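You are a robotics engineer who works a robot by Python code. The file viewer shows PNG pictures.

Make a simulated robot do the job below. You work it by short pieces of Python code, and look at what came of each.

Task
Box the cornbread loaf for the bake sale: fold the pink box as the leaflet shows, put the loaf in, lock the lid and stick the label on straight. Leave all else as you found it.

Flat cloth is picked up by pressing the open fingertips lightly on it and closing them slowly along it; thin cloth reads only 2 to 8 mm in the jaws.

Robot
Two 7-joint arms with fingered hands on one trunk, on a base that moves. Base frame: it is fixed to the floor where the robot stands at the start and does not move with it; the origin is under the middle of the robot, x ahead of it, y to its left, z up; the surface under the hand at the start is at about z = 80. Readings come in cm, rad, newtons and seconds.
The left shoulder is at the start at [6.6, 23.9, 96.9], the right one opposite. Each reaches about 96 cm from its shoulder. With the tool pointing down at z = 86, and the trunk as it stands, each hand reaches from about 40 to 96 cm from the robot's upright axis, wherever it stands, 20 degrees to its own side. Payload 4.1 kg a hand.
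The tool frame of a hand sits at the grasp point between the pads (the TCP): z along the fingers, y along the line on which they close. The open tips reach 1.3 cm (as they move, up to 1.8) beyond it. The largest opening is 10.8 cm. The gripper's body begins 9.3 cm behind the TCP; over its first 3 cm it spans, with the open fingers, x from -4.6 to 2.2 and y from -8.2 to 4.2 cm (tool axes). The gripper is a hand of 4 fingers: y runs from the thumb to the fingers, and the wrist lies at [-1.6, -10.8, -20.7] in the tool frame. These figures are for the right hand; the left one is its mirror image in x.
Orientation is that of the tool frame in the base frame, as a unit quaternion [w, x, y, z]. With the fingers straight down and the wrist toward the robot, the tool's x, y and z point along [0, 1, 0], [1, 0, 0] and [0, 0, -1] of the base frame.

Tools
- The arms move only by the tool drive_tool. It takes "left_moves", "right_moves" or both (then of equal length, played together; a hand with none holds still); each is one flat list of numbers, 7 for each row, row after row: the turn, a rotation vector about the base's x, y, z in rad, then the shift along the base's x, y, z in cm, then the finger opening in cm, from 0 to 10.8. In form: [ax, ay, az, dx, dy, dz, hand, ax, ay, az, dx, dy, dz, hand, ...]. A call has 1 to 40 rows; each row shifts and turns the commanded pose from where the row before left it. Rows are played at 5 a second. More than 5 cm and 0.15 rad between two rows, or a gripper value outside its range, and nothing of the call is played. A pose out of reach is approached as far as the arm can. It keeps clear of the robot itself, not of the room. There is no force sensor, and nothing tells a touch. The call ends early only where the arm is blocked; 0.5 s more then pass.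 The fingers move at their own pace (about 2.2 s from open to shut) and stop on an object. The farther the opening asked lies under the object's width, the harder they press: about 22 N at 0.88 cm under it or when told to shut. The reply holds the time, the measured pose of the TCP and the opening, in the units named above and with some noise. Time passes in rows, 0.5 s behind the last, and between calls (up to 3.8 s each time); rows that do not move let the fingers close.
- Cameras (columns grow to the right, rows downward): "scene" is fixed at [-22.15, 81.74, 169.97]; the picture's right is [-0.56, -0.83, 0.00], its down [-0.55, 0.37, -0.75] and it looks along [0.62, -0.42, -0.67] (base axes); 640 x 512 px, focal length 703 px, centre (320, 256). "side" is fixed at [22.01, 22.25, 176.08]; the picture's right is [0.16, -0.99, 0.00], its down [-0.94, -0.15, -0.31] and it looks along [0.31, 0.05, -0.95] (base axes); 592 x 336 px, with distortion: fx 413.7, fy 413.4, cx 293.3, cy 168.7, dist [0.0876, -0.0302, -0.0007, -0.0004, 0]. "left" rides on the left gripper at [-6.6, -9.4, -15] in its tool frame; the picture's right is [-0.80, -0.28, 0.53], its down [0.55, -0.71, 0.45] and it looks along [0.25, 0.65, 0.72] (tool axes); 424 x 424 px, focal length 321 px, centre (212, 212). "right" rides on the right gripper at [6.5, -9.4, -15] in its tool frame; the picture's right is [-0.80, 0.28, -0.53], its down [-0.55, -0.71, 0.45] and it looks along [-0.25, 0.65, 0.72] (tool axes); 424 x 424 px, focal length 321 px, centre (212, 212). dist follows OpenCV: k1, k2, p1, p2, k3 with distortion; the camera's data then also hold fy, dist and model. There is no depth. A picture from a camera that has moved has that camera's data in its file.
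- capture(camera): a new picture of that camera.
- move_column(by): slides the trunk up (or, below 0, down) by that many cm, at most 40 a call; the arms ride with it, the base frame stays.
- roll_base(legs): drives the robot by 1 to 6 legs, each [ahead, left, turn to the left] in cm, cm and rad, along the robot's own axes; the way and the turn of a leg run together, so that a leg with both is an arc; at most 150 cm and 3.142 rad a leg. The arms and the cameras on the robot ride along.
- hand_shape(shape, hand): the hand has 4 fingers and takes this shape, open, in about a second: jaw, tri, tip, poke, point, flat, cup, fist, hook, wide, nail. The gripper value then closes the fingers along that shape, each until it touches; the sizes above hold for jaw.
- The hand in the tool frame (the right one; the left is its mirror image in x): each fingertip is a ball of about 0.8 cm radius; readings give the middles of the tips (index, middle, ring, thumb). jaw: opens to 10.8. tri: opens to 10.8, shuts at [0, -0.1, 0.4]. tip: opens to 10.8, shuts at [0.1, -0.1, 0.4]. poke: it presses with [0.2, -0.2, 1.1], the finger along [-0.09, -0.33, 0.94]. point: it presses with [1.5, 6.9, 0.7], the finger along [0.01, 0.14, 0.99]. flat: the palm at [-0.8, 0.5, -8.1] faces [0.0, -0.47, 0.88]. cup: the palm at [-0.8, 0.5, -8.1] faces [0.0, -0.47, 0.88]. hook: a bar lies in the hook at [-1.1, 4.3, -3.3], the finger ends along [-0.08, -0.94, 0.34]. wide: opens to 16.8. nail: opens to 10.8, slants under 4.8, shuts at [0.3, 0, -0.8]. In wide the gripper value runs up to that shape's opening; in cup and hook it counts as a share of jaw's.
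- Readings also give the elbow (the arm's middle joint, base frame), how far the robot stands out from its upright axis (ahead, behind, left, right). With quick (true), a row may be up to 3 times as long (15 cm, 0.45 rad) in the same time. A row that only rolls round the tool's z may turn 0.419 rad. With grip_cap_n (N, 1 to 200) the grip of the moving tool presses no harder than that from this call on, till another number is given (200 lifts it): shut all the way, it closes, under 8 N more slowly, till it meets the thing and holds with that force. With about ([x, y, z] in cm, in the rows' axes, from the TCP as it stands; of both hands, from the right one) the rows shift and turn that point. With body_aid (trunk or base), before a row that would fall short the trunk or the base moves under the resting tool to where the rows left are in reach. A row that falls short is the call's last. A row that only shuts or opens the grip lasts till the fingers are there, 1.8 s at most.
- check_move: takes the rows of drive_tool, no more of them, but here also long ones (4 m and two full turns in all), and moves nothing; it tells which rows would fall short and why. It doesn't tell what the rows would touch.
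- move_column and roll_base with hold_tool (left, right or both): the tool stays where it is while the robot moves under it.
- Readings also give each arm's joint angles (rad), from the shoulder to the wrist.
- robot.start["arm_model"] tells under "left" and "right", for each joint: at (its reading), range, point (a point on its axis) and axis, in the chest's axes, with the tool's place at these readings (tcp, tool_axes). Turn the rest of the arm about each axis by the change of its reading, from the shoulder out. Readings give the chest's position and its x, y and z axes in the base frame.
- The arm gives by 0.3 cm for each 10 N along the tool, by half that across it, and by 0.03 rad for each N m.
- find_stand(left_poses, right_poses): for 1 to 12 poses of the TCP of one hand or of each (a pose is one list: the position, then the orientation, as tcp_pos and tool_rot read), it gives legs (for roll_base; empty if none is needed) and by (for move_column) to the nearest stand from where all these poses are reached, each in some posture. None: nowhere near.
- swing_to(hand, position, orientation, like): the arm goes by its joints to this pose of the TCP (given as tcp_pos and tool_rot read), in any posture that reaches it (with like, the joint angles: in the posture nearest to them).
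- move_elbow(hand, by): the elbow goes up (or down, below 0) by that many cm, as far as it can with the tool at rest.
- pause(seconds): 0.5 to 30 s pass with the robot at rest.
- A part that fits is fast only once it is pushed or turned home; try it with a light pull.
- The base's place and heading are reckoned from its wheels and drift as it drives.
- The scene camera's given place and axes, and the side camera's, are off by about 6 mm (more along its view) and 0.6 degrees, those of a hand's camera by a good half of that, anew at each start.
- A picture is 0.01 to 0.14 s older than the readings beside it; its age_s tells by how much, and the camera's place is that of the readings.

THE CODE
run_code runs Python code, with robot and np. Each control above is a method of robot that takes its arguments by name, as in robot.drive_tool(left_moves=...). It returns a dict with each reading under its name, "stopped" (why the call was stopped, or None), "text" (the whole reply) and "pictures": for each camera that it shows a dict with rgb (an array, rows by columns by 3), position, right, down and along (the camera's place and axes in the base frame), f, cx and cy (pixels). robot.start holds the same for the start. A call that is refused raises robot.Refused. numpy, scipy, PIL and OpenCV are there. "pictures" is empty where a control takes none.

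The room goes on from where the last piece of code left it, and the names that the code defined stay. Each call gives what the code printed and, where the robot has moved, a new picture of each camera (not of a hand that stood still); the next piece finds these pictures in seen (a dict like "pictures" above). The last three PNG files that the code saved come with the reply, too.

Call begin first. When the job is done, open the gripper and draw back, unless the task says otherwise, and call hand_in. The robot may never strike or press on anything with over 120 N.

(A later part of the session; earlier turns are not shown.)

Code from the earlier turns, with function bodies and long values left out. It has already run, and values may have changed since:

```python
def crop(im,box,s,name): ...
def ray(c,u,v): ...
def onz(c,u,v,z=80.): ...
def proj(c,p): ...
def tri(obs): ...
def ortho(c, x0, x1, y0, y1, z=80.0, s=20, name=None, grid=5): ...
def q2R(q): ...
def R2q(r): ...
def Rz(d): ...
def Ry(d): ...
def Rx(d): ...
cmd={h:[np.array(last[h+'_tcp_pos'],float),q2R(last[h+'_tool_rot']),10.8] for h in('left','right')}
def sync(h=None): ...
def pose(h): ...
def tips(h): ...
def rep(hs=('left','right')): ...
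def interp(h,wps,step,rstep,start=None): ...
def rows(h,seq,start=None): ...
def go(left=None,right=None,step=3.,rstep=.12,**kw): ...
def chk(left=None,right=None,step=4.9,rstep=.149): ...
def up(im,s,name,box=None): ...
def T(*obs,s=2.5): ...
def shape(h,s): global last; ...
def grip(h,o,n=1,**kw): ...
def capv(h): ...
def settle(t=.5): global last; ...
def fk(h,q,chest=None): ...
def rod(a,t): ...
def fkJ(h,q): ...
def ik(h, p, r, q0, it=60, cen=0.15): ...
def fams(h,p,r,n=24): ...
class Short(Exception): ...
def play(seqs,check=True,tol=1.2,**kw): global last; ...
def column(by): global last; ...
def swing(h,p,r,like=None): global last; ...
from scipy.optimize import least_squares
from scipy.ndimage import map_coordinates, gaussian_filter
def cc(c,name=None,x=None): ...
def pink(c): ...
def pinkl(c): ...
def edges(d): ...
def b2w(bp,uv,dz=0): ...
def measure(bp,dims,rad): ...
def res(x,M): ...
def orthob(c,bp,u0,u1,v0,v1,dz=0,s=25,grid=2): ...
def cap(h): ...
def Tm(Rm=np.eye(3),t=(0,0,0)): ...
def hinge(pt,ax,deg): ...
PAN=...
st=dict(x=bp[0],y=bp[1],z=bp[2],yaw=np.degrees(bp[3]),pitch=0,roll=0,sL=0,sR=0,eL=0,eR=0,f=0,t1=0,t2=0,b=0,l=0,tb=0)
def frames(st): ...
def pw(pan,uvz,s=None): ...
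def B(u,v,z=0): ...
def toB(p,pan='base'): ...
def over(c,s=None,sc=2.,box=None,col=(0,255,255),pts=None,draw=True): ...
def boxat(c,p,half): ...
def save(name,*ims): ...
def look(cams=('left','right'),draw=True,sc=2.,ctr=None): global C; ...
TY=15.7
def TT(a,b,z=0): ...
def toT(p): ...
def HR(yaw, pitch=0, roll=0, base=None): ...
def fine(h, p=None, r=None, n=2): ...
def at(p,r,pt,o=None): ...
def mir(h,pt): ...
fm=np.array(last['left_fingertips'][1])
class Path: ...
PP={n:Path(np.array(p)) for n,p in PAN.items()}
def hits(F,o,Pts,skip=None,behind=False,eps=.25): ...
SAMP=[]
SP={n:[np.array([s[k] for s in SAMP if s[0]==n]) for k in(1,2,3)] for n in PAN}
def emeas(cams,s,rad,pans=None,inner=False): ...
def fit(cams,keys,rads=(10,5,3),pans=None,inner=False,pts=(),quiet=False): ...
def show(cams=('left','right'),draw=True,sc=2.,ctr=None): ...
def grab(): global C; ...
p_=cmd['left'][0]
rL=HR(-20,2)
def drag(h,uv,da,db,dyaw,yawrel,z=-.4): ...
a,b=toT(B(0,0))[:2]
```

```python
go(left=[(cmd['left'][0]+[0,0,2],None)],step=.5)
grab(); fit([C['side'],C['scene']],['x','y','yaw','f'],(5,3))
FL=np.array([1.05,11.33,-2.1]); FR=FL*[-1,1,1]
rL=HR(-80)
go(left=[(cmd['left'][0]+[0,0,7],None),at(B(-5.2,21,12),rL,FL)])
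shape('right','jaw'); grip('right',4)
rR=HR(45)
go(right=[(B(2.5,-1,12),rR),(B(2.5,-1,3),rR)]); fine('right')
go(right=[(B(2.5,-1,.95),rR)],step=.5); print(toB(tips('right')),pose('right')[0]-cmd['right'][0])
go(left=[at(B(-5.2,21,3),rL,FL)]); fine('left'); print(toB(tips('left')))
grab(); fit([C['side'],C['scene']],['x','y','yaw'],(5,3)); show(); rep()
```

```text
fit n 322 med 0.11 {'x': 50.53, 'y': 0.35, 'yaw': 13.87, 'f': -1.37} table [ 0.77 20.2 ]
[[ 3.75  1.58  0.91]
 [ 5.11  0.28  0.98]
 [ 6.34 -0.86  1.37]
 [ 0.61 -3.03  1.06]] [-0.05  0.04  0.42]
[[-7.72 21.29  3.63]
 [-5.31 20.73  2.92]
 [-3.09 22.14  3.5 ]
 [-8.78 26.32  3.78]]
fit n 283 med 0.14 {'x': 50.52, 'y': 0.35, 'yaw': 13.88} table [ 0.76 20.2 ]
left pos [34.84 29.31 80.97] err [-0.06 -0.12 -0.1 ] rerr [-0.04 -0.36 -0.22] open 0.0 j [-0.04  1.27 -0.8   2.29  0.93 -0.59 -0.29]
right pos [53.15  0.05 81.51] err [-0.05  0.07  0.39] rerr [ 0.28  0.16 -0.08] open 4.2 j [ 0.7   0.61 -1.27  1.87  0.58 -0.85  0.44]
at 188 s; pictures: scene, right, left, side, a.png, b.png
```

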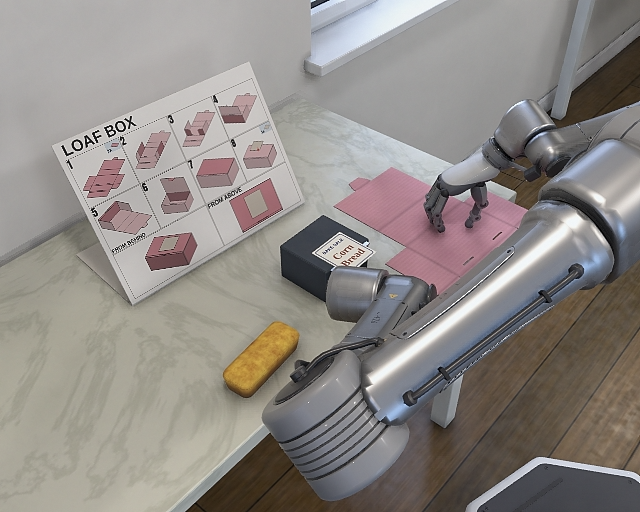

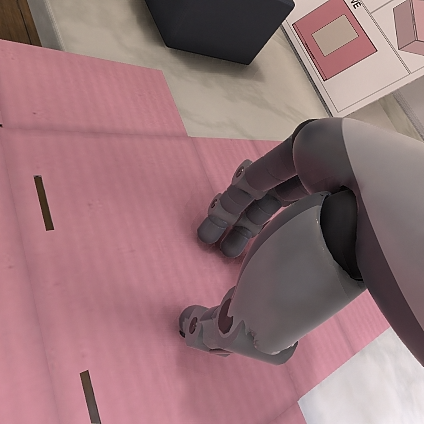

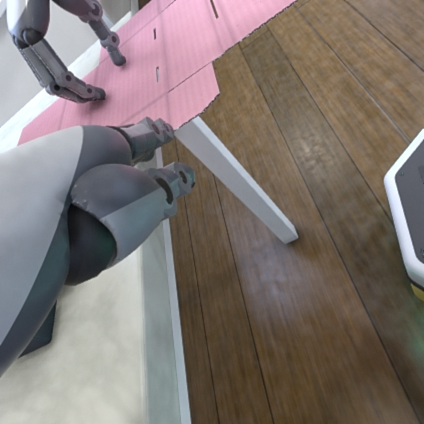

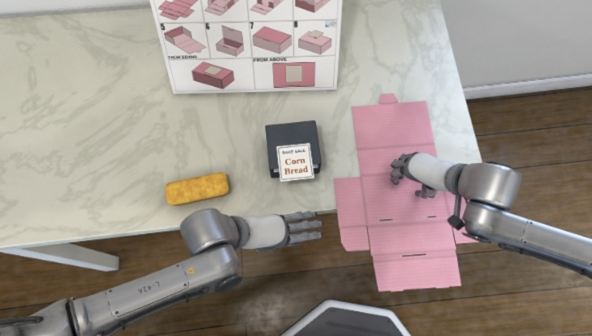

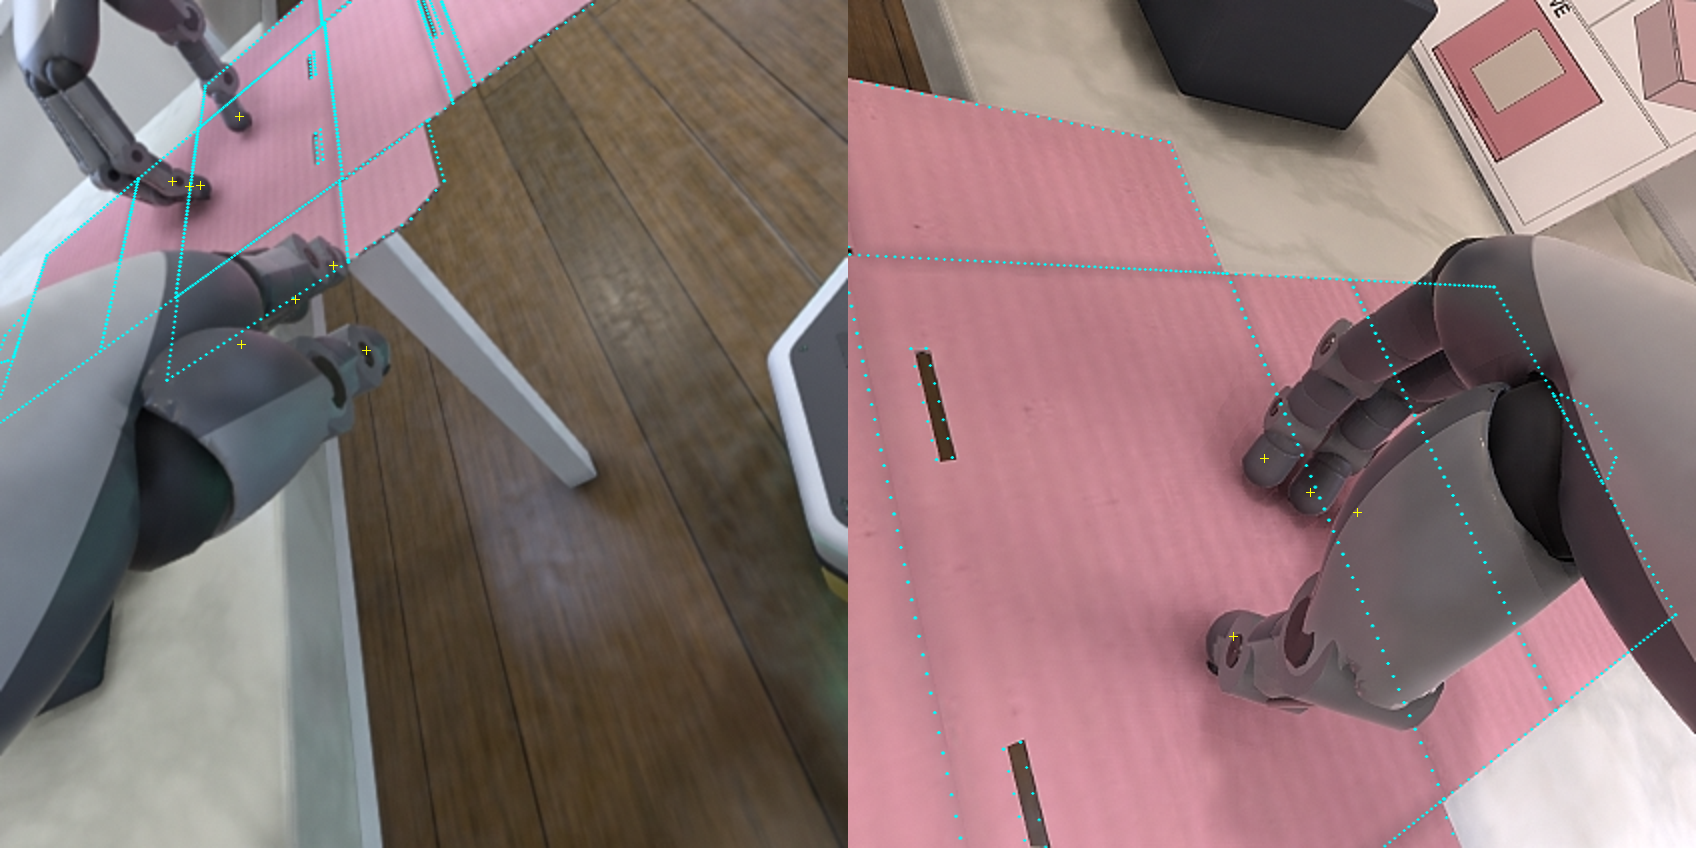

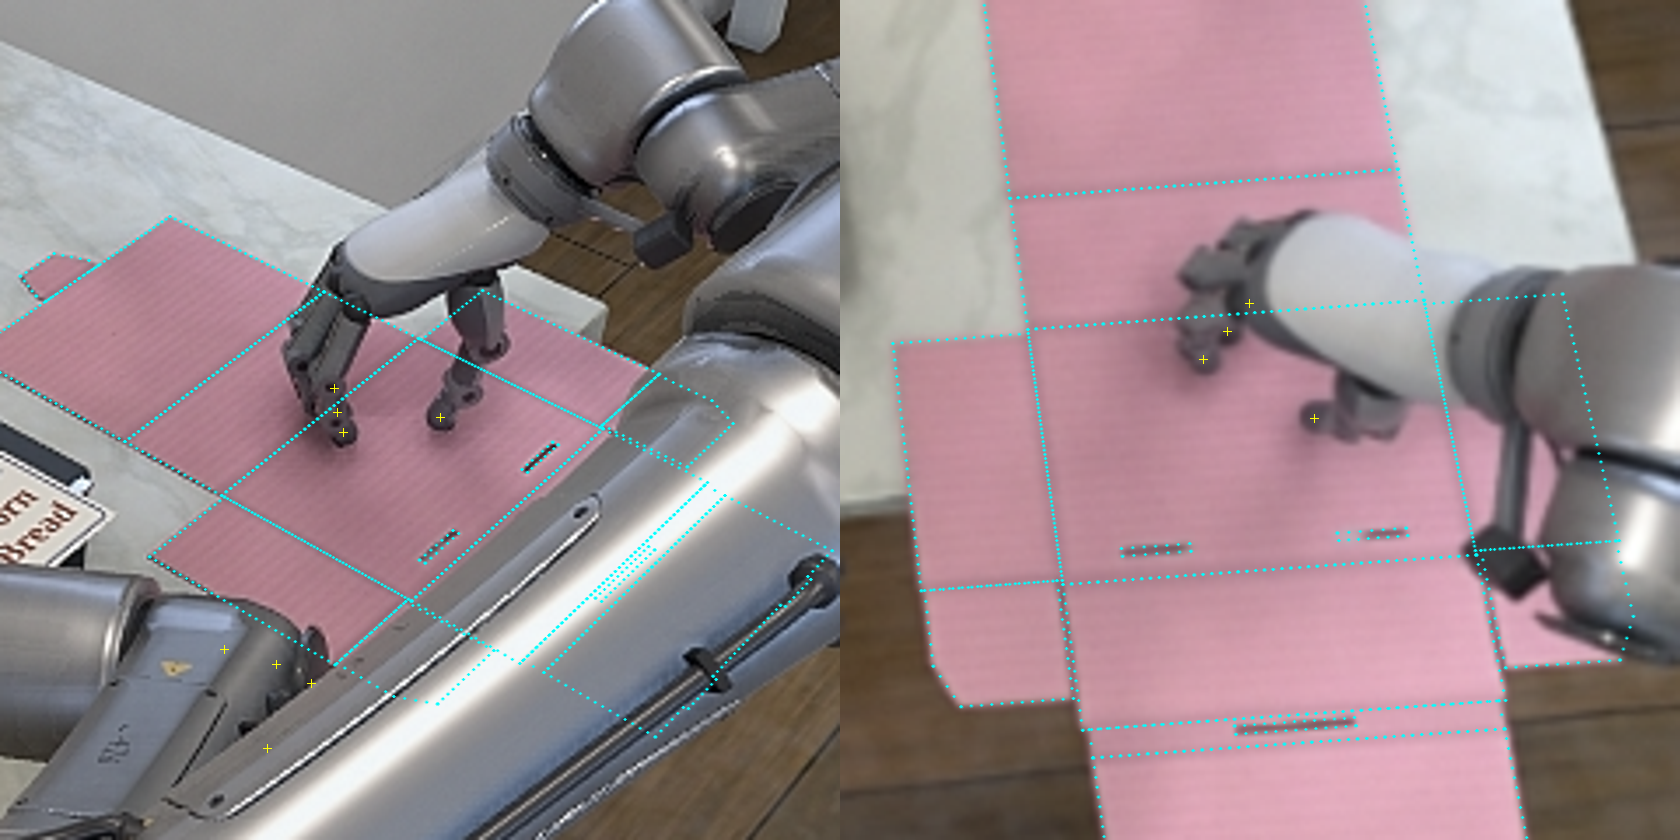

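```python
def sidept(s,th,u=-5.1,rho=4.5,off=.9):
    t=np.radians(th); return B(u,s*(9.6+rho*np.cos(t)+off*np.sin(t)),rho*np.sin(t)-off*np.cos(t))
go(left=[at(B(-5.1,19,-3.3),rL,FL),at(B(-5.1,14.0,-3.3),rL,FL)],step=1.5); print(toB(tips('left')))
go(left=[at(sidept(1,th),rL,FL) for th in(0,15,30,45)],step=.7); print(toB(tips('left')),toB(sidept(1,45)))
st['sL']=42
grab(); fit(list(C.values()),['sL'],(15,8,4),pans=['sideL','earL']); show(); rep()
```

```text
[[-7.53 14.57 -2.73]
 [-5.08 14.14 -3.42]
 [-2.9  15.41 -2.86]
 [-8.59 19.6  -2.57]]
[[-7.49 13.75  2.97]
 [-4.94 13.2   2.21]
 [-2.86 14.59  2.83]
 [-8.54 18.79  3.15]] [-5.1  13.42  2.55]
fit n 75 med 0.45 {'sL': 45.85} table [ 0.76 20.2 ]
left pos [36.86 22.06 80.36] err [ 0.06 -0.03 -0.25] rerr [ 0.14 -0.09 -0.33] open 0.0 j [ 0.04  1.06 -0.84  2.29  0.75 -0.79 -0.16]
right pos [53.15  0.04 81.54] err [-0.05  0.06  0.42] rerr [ 0.06  0.22 -0.08] open 3.98 j [ 0.71  0.61 -1.27  1.87  0.58 -0.86  0.44]
at 193 s; pictures: scene, left, side, a.png, b.png
```

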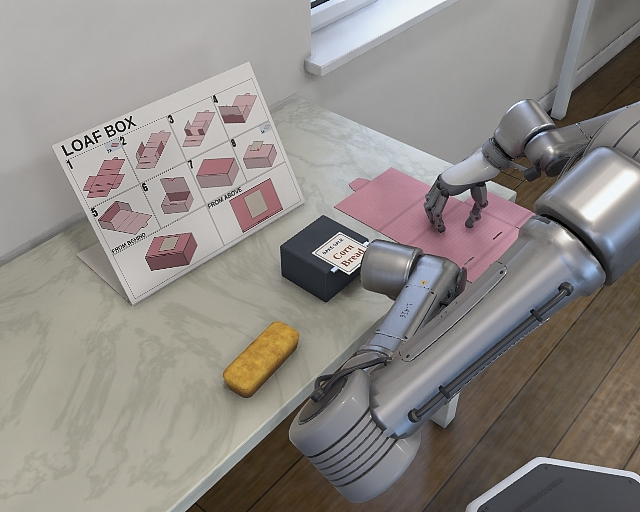

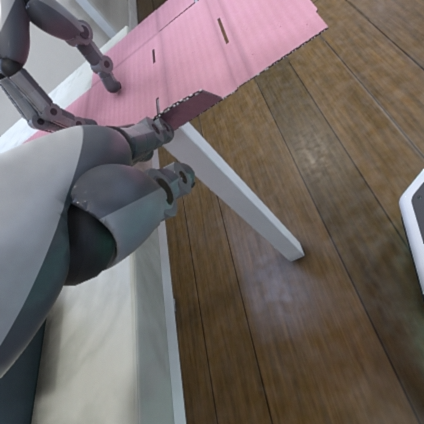

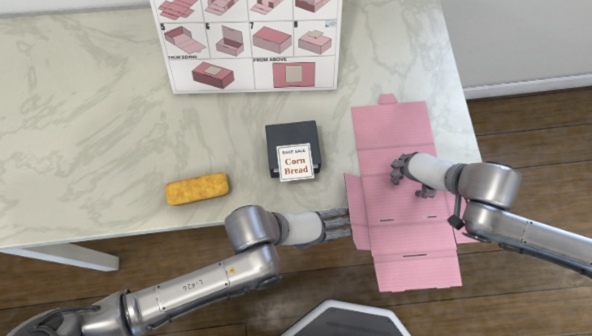

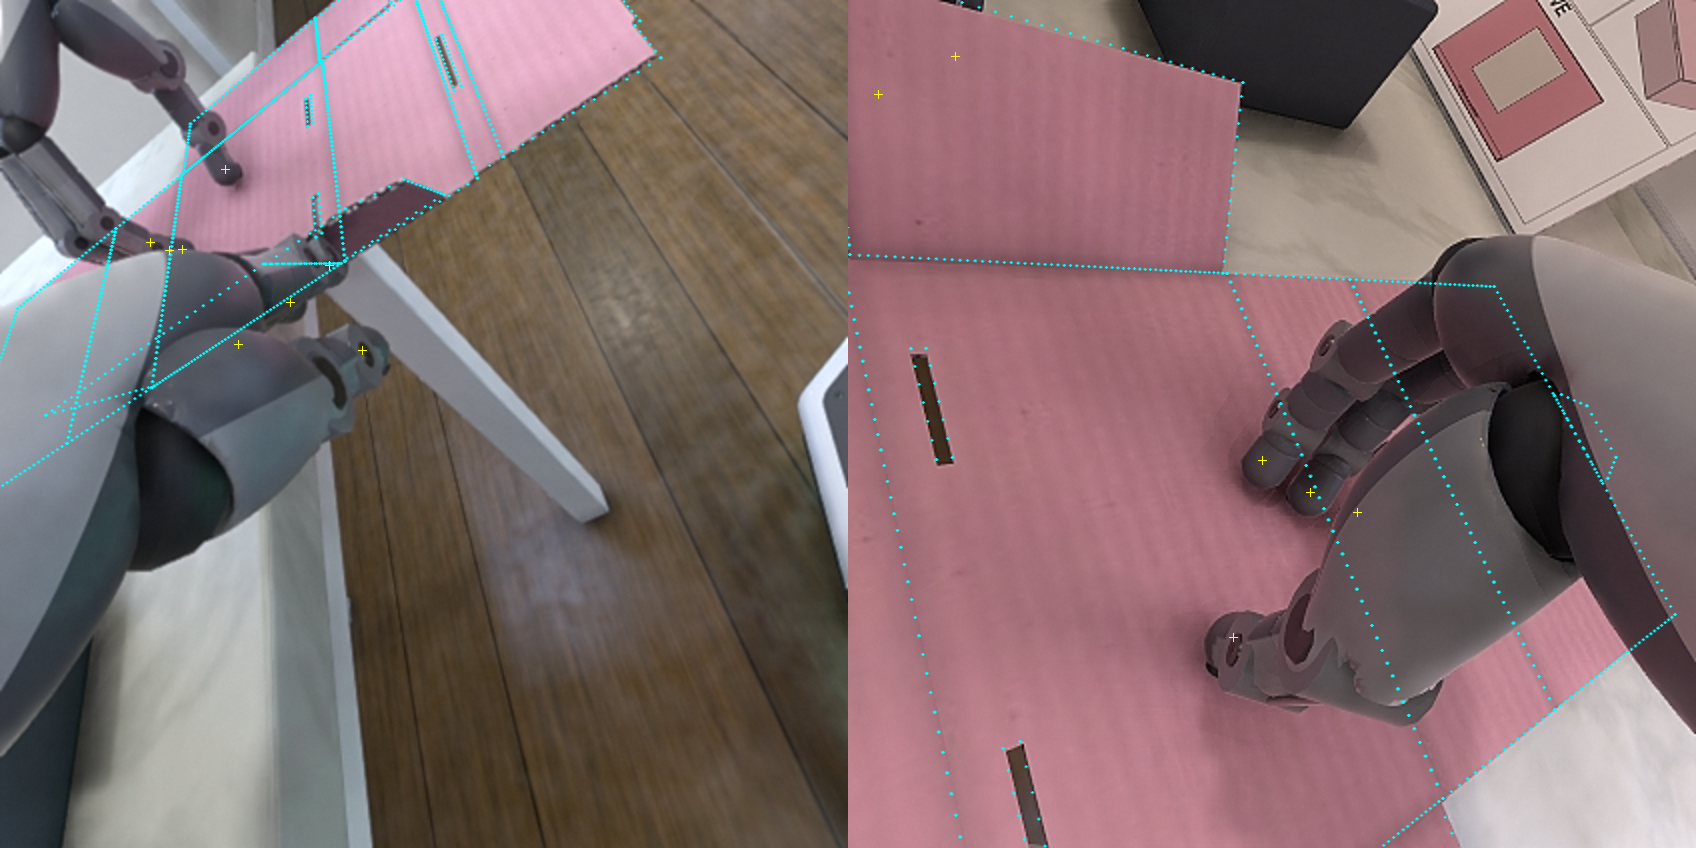

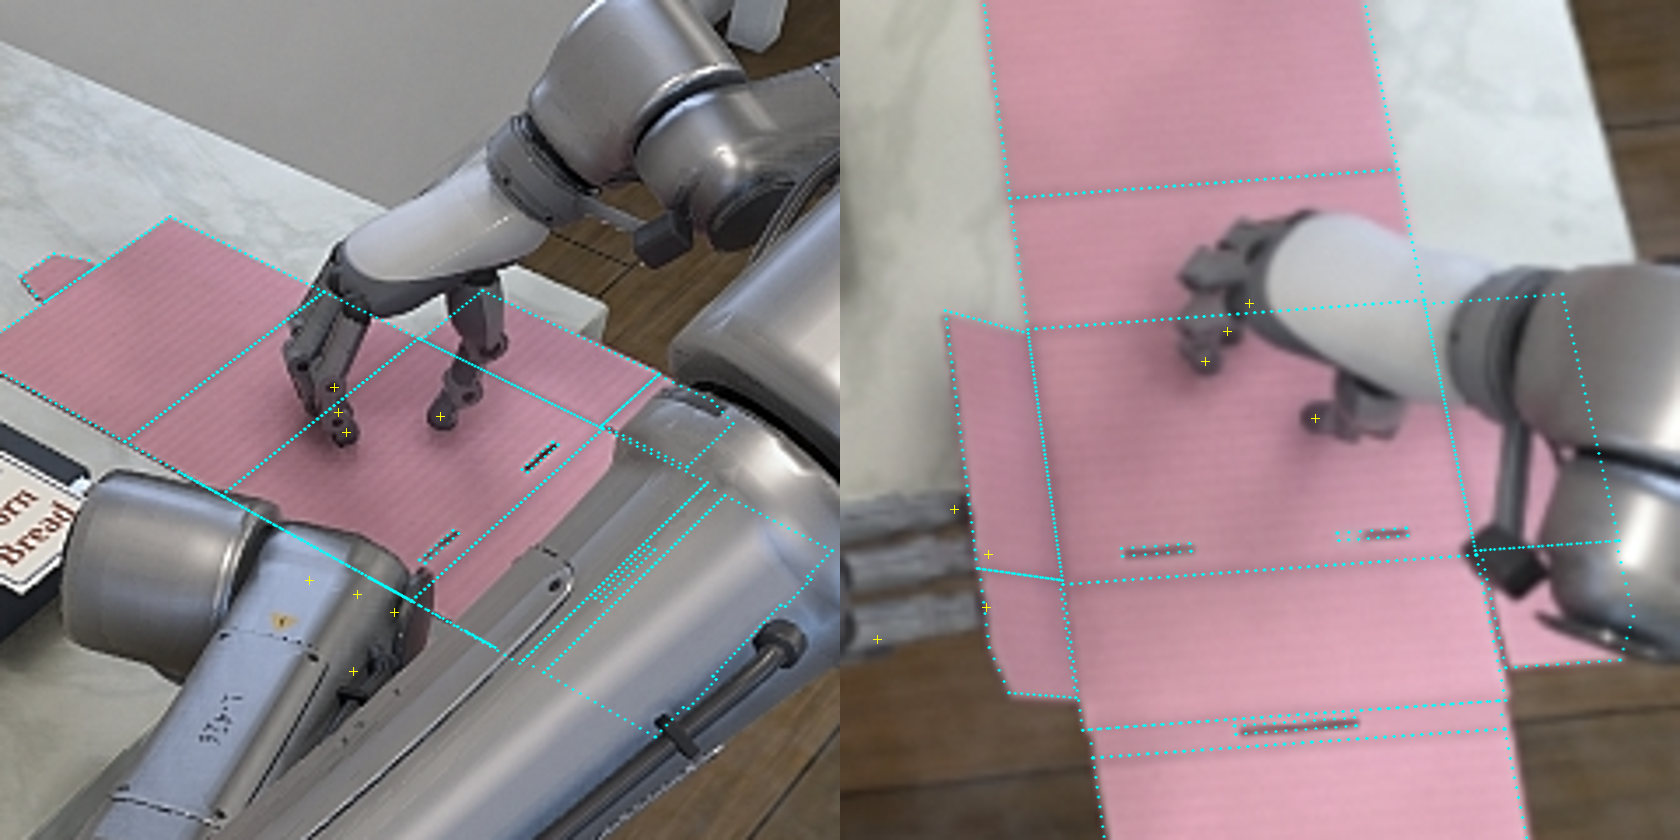

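```python
def scan(key,vals,cams,pans,inner=False):
    best=[]
    for v in vals:
        M=emeas(cams,dict(st,**{key:v}),2.5,pans,inner); best.append(len(M))
    st[key]=float(vals[int(np.argmax(best))]); return best
go(left=[at(sidept(1,th),rL,FL) for th in(55,65,75,85,95)],step=.7); print(toB(tips('left')),toB(sidept(1,95)))
st['sL']=95; grab(); fit(list(C.values()),['sL'],(10,6,4),pans=['sideL','earL'],inner=True)
save('c.png',over(C['left']),over(C['right']))
go(left=[at(sidept(1,th),rL,FL) for th in(85,70,55,40)],step=.7)
grab(); print(scan('sL',np.arange(40,96,3),list(C.values()),['sideL','earL'])); fit(list(C.values()),['sL'],(6,4),pans=['sideL','earL'],inner=True); fit(list(C.values()),['x','y','yaw','sL'],(4,3)); show()
```

```text
[[-7.46 10.44  4.91]
 [-4.77  9.69  4.54]
 [-2.7  11.18  4.87]
 [-8.38 15.37  5.17]] [-5.1  10.1   4.56]
fit n 96 med 0.75 {'sL': 102.24} table [ 0.76 20.2 ]
[31, 32, 41, 44, 42, 41, 63, 68, 68, 63, 58, 39, 33, 17, 18, 16, 13, 13, 16]
fit n 133 med 1.02 {'sL': 64.46} table [ 0.76 20.2 ]
fit n 385 med 0.24 {'x': 50.48, 'y': 0.19, 'yaw': 14.85, 'sL': 63.54} table [ 0.68 20.06]
at 198 s; pictures: scene, side, c.png, a.png, b.png
```

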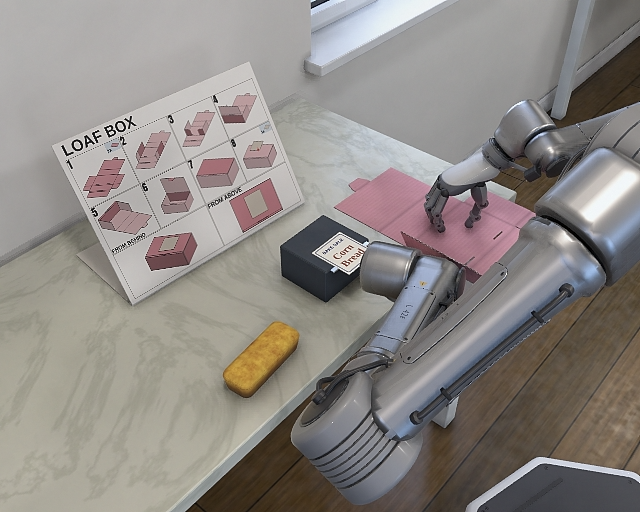

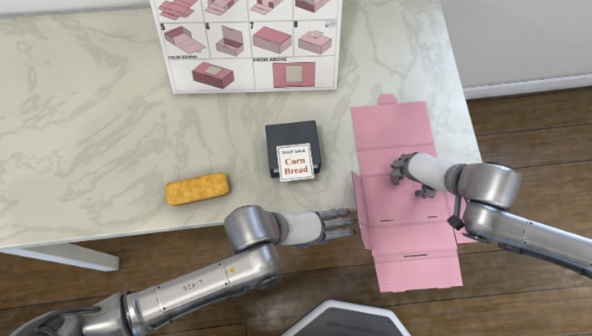

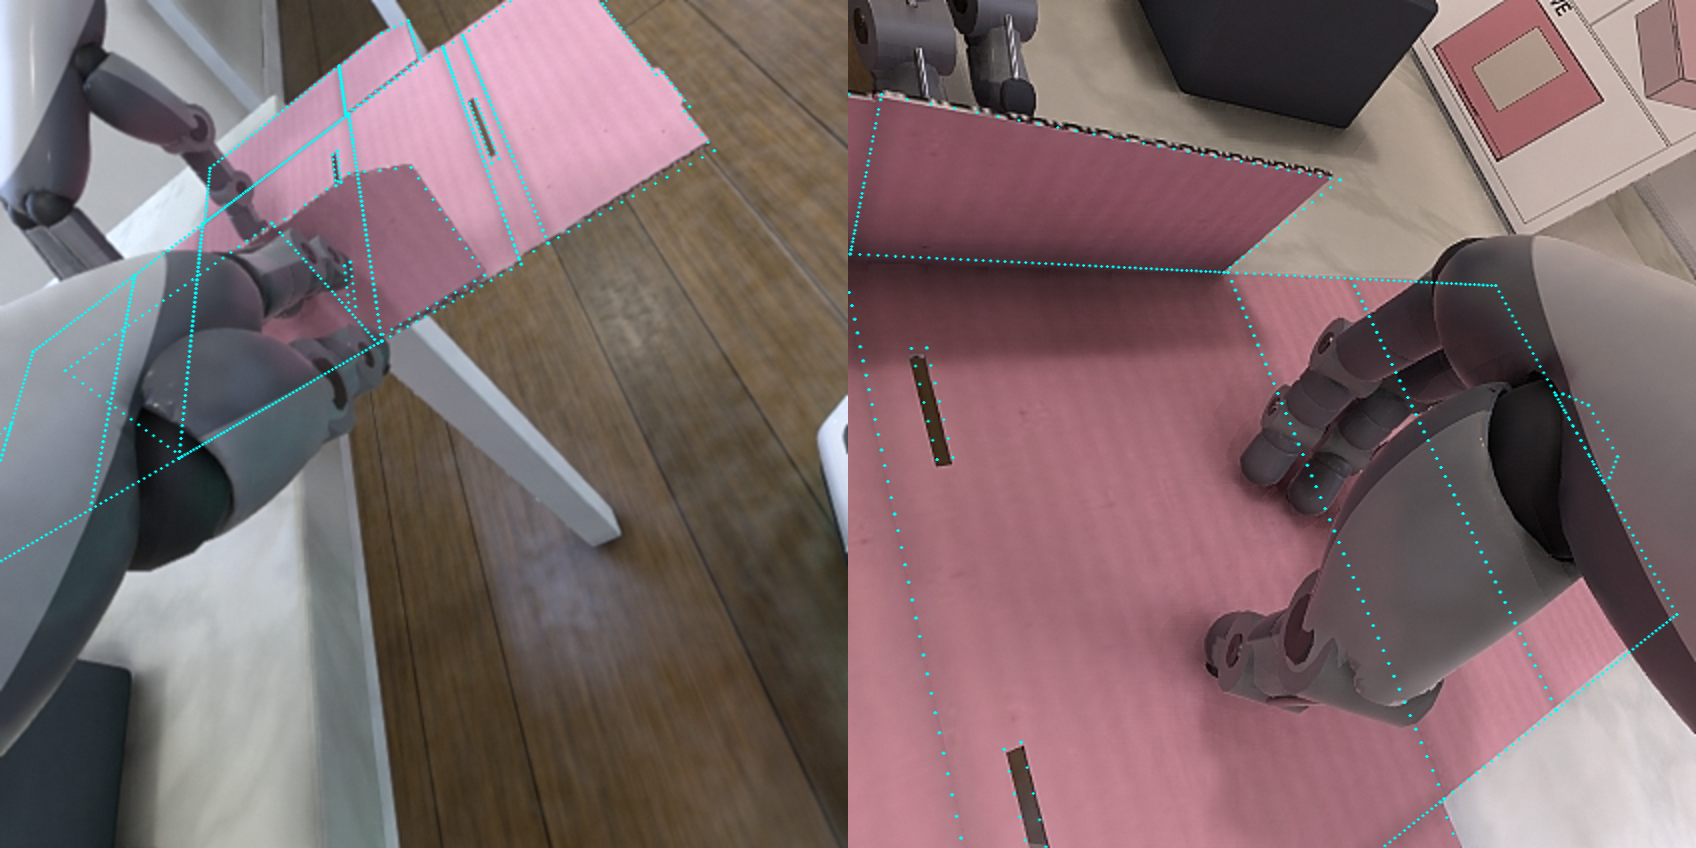

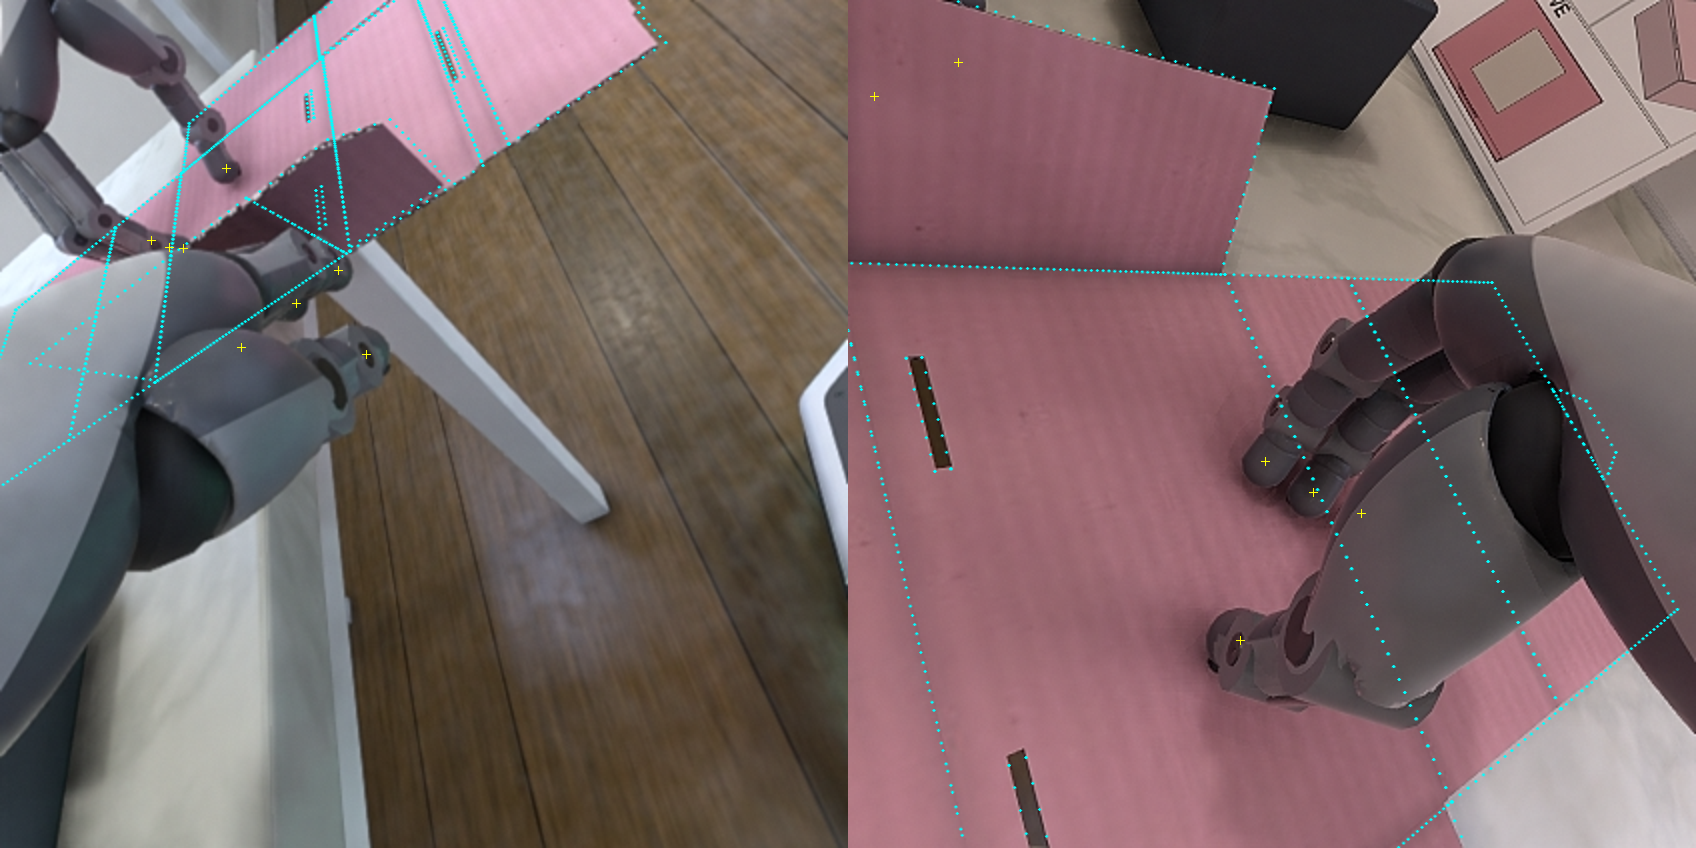

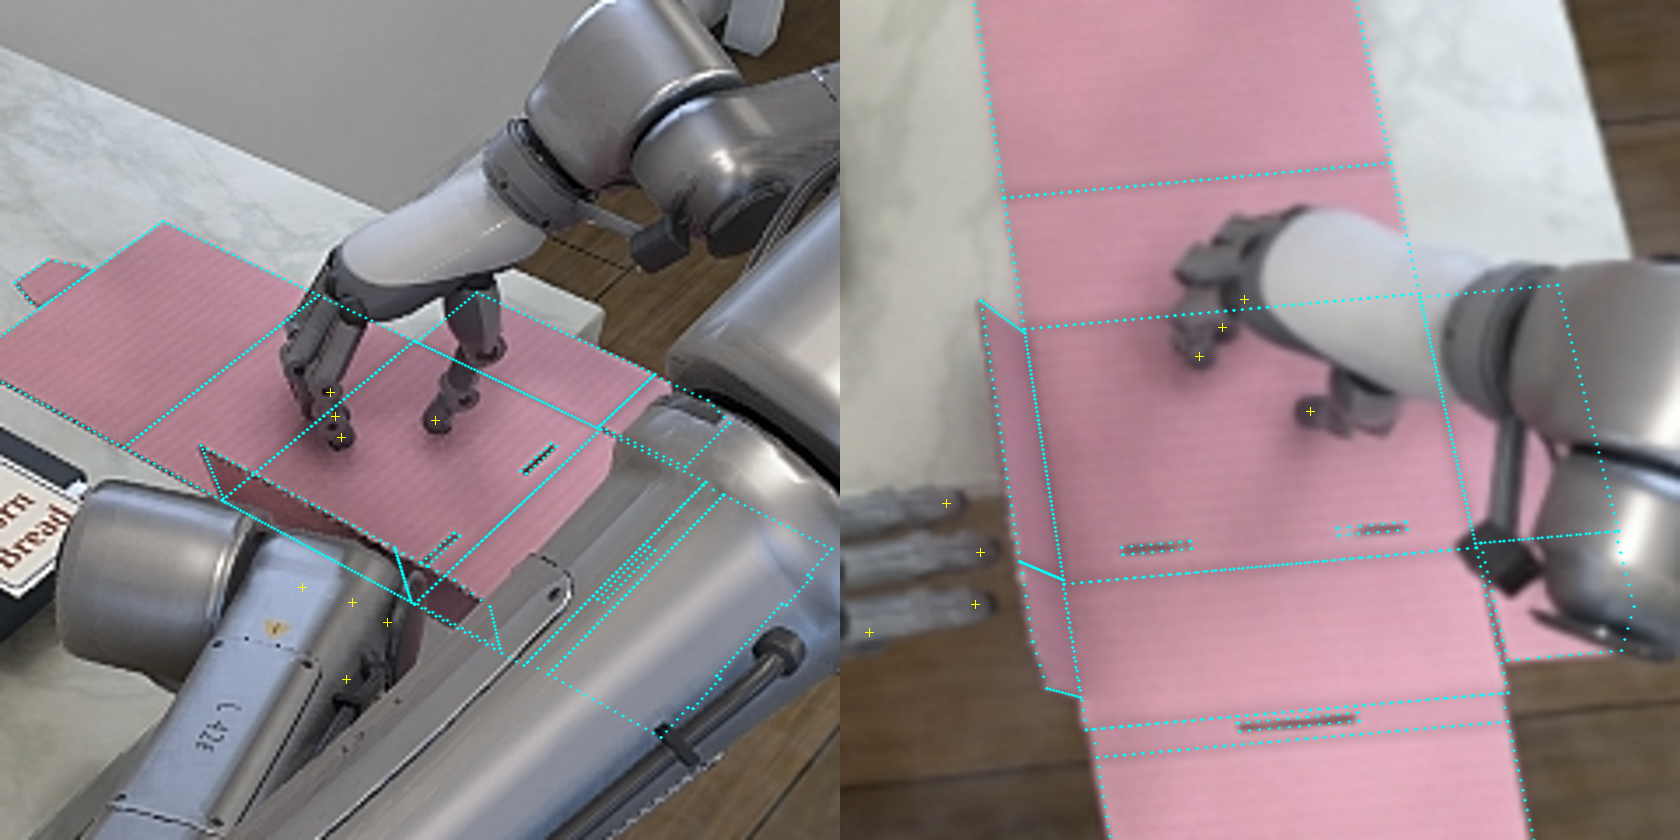

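```python
def bend(h,s,r,F_,ths,back=(100,85,70,55)):
    k='sL' if s>0 else 'sR'; pans=['side'+k[1],'ear'+k[1]]
    go(**{h:[at(sidept(s,th),r,F_) for th in ths]},step=.7)
    st[k]=ths[-1]+5; grab(); fit(list(C.values()),[k],(10,6,4),pans=pans,inner=True); pk=st[k]
    save('c.png',over(C['left']),over(C['right']))
    go(**{h:[at(sidept(s,th),r,F_) for th in back]},step=.7)
    grab(); scan(k,np.arange(pk-50,pk-20,2),list(C.values()),pans); fit(list(C.values()),[k],(6,4),pans=pans,inner=True); fit(list(C.values()),['x','y','yaw',k],(4,3)); show()
bend('left',1,rL,FL,(60,75,90,100,108,116))
```

```text
fit n 88 med 0.74 {'sL': 119.59} table [ 0.68 20.06]
fit n 109 med 0.55 {'sL': 78.89} table [ 0.68 20.06]
fit n 408 med 0.28 {'x': 50.45, 'y': -0.03, 'yaw': 15.45, 'sL': 77.09} table [ 0.59 19.86]
at 202 s; pictures: scene, right, left, side, c.png, a.png, b.png
```

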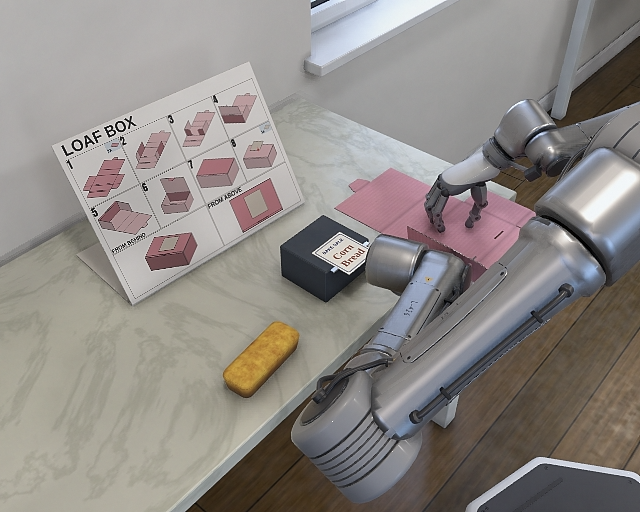

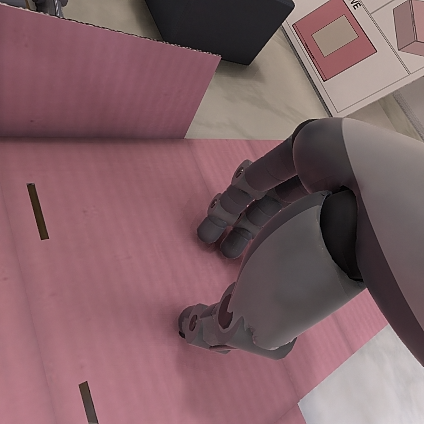

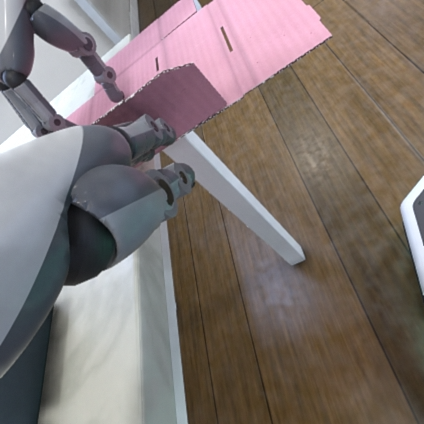

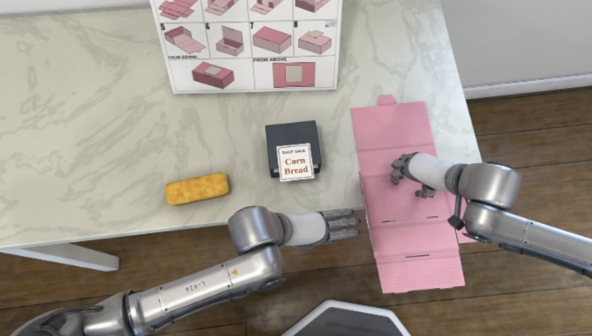

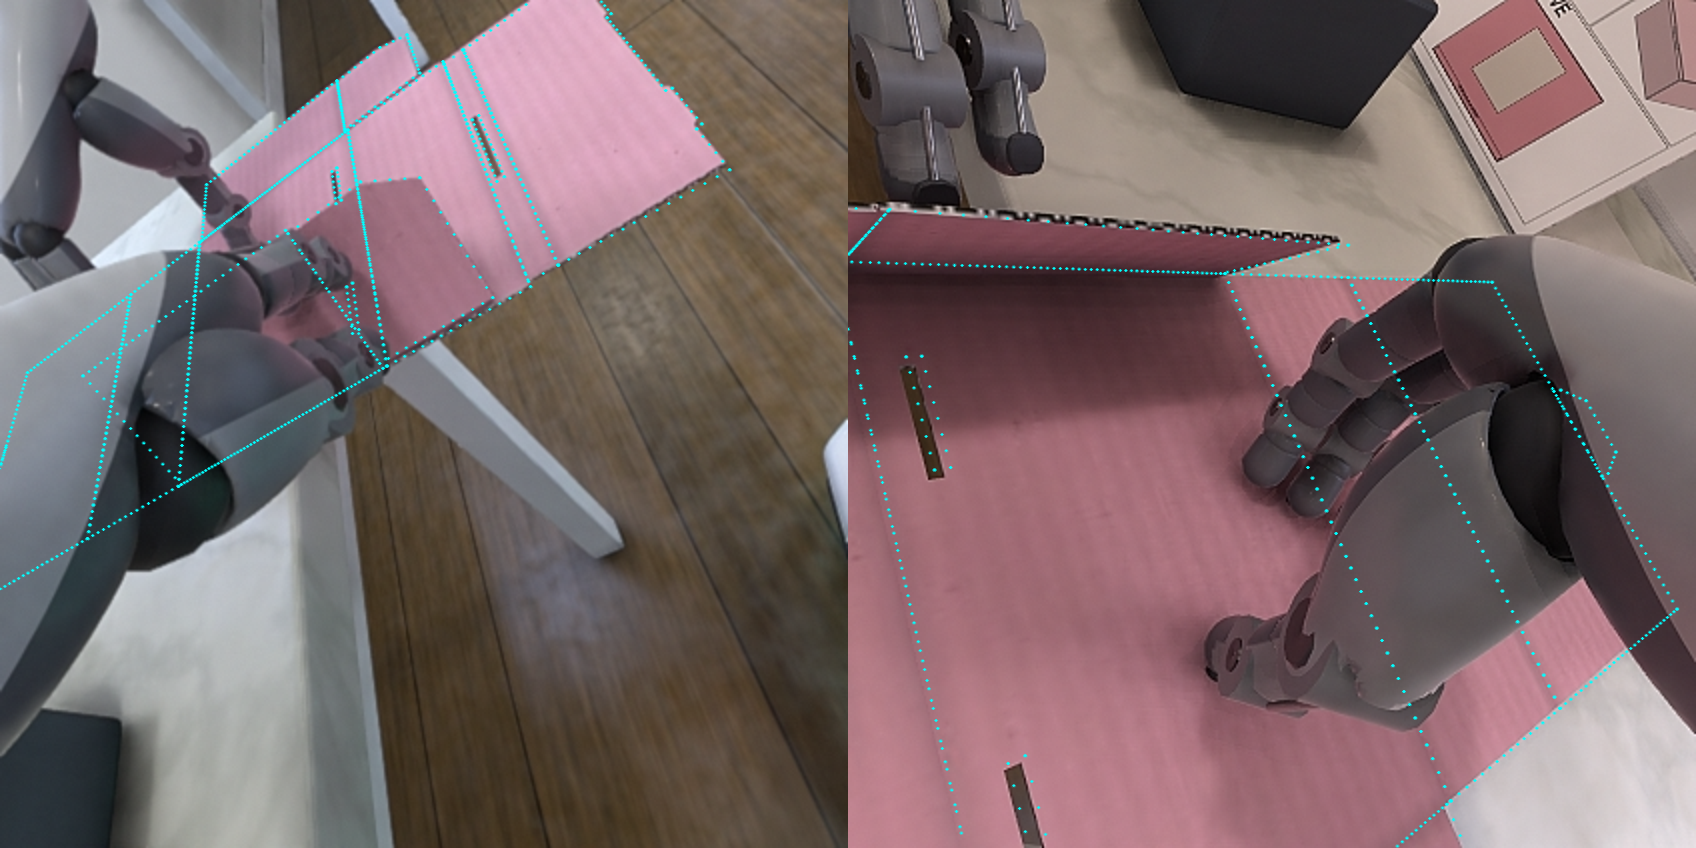

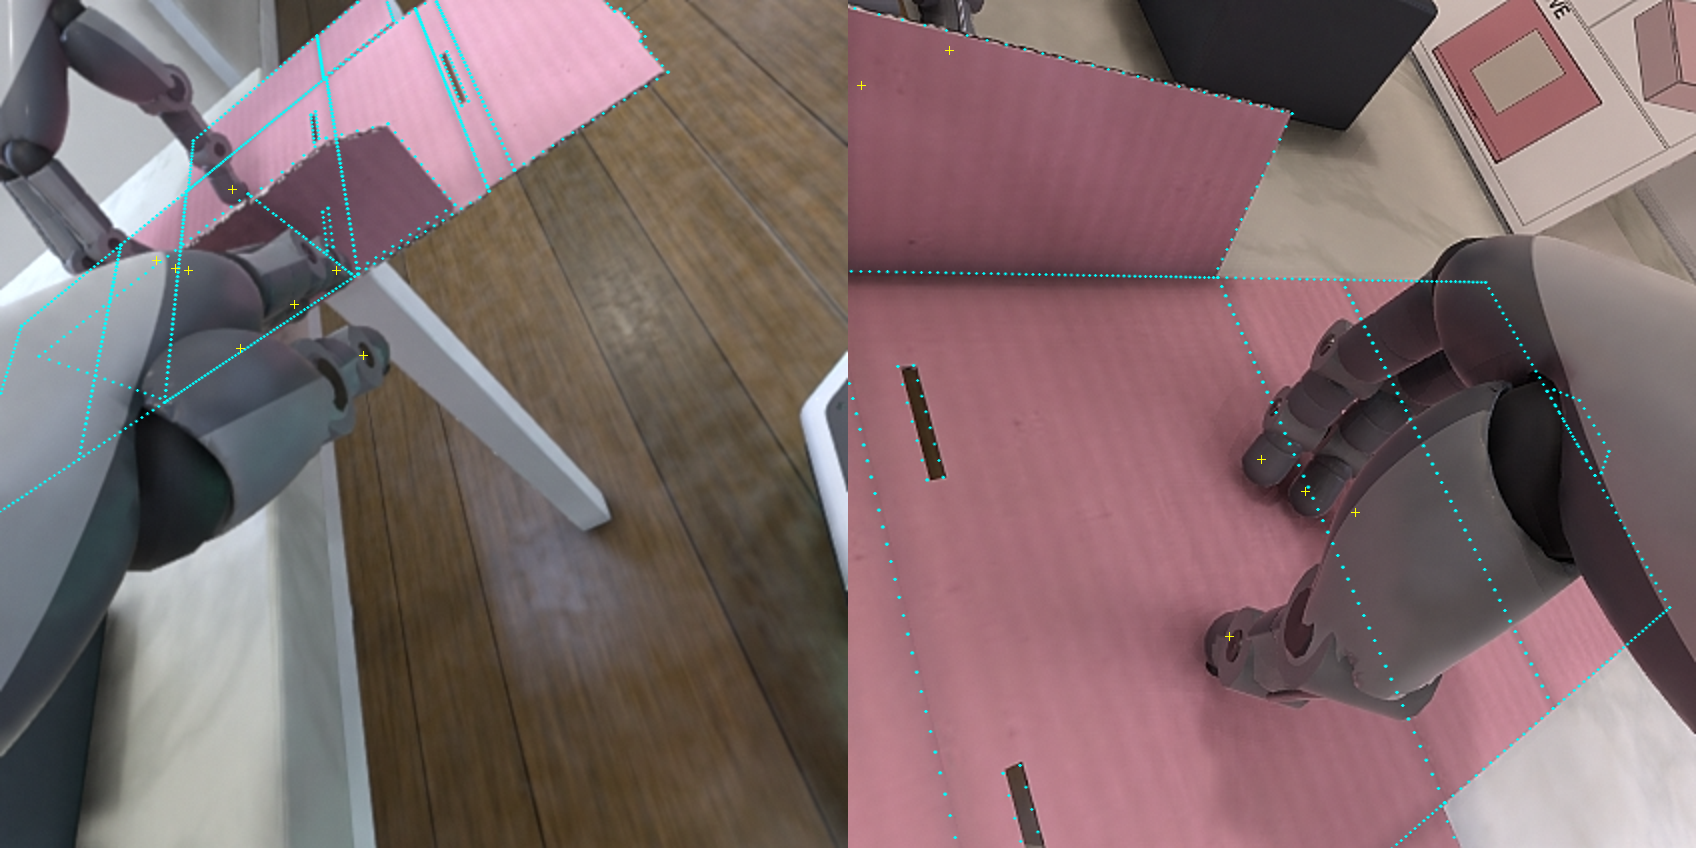

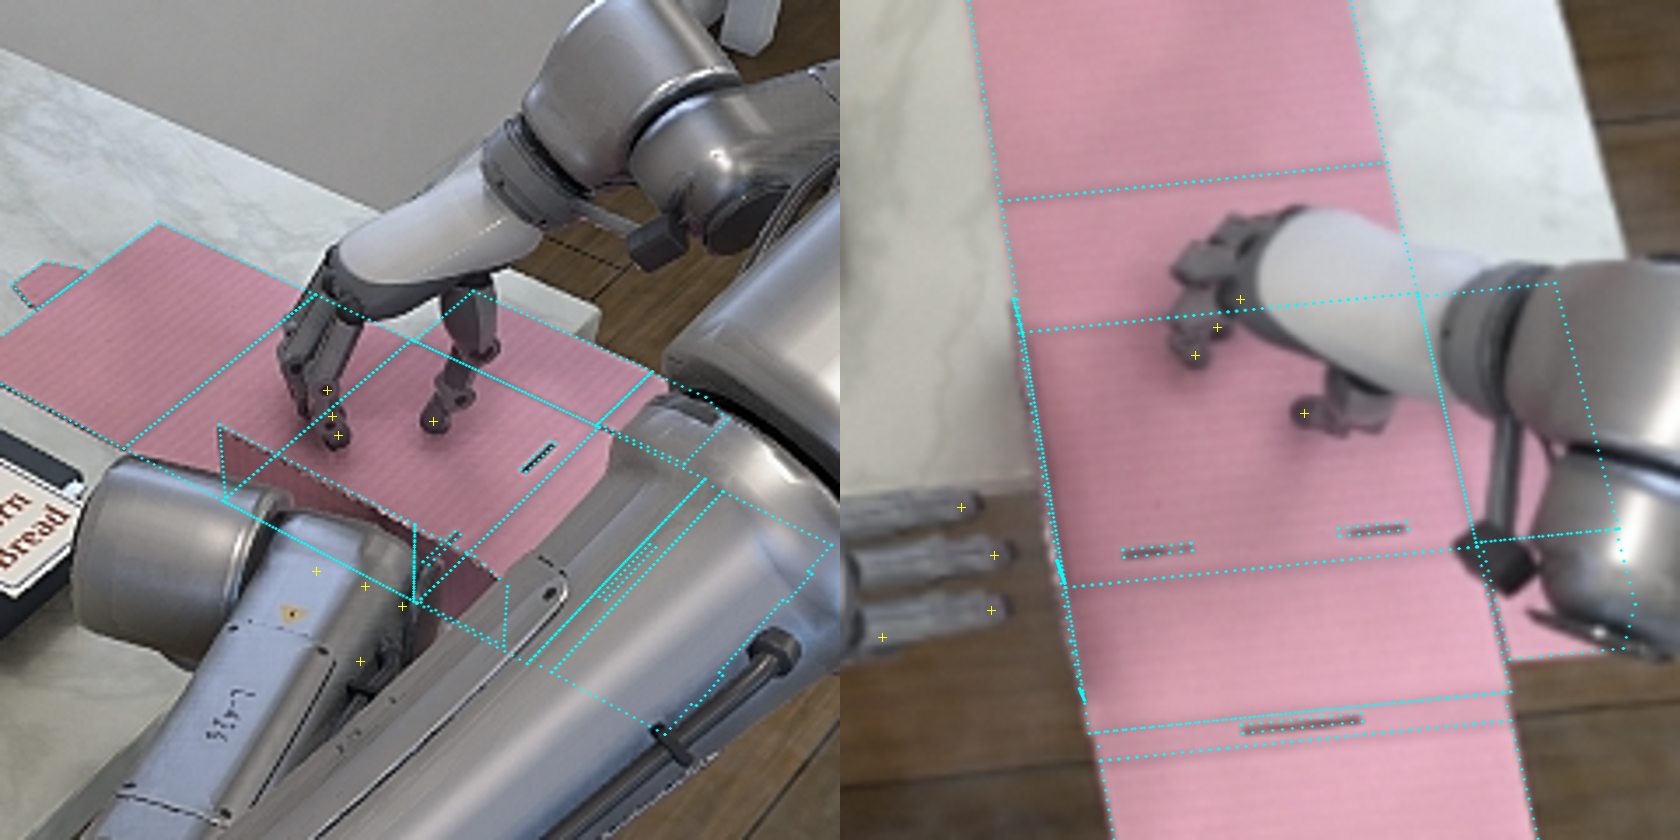

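```python
print(toB(tips('right')),pose('right')[0]-cmd['right'][0])
go(right=[(cmd['right'][0]-[0,0,.2],None)])
print(toB(tips('right')),pose('right')[0]-cmd['right'][0])
rL=HR(-80)
bend('left',1,rL,FL,(60,75,90,105,115,123,130),back=(115,100,85,70))
```

```text
[[ 4.01  1.84  1.01]
 [ 5.3   0.51  0.9 ]
 [ 6.47 -0.68  1.42]
 [ 0.65 -2.69  1.07]] [-0.08  0.04  0.47]
[[ 4.07  1.88  0.96]
 [ 5.37  0.59  0.95]
 [ 6.52 -0.64  1.37]
 [ 0.7  -2.74  1.07]] [-0.04  0.09  0.62]
fit n 71 med 0.62 {'sL': 132.63} table [ 0.59 19.86]
fit n 110 med 0.70 {'sL': 88.58} table [ 0.59 19.86]
fit n 421 med 0.38 {'x': 50.47, 'y': -0.04, 'yaw': 15.47, 'sL': 88.56} table [ 0.6  19.84]
at 208 s; pictures: scene, left, side, c.png, a.png, b.png
```

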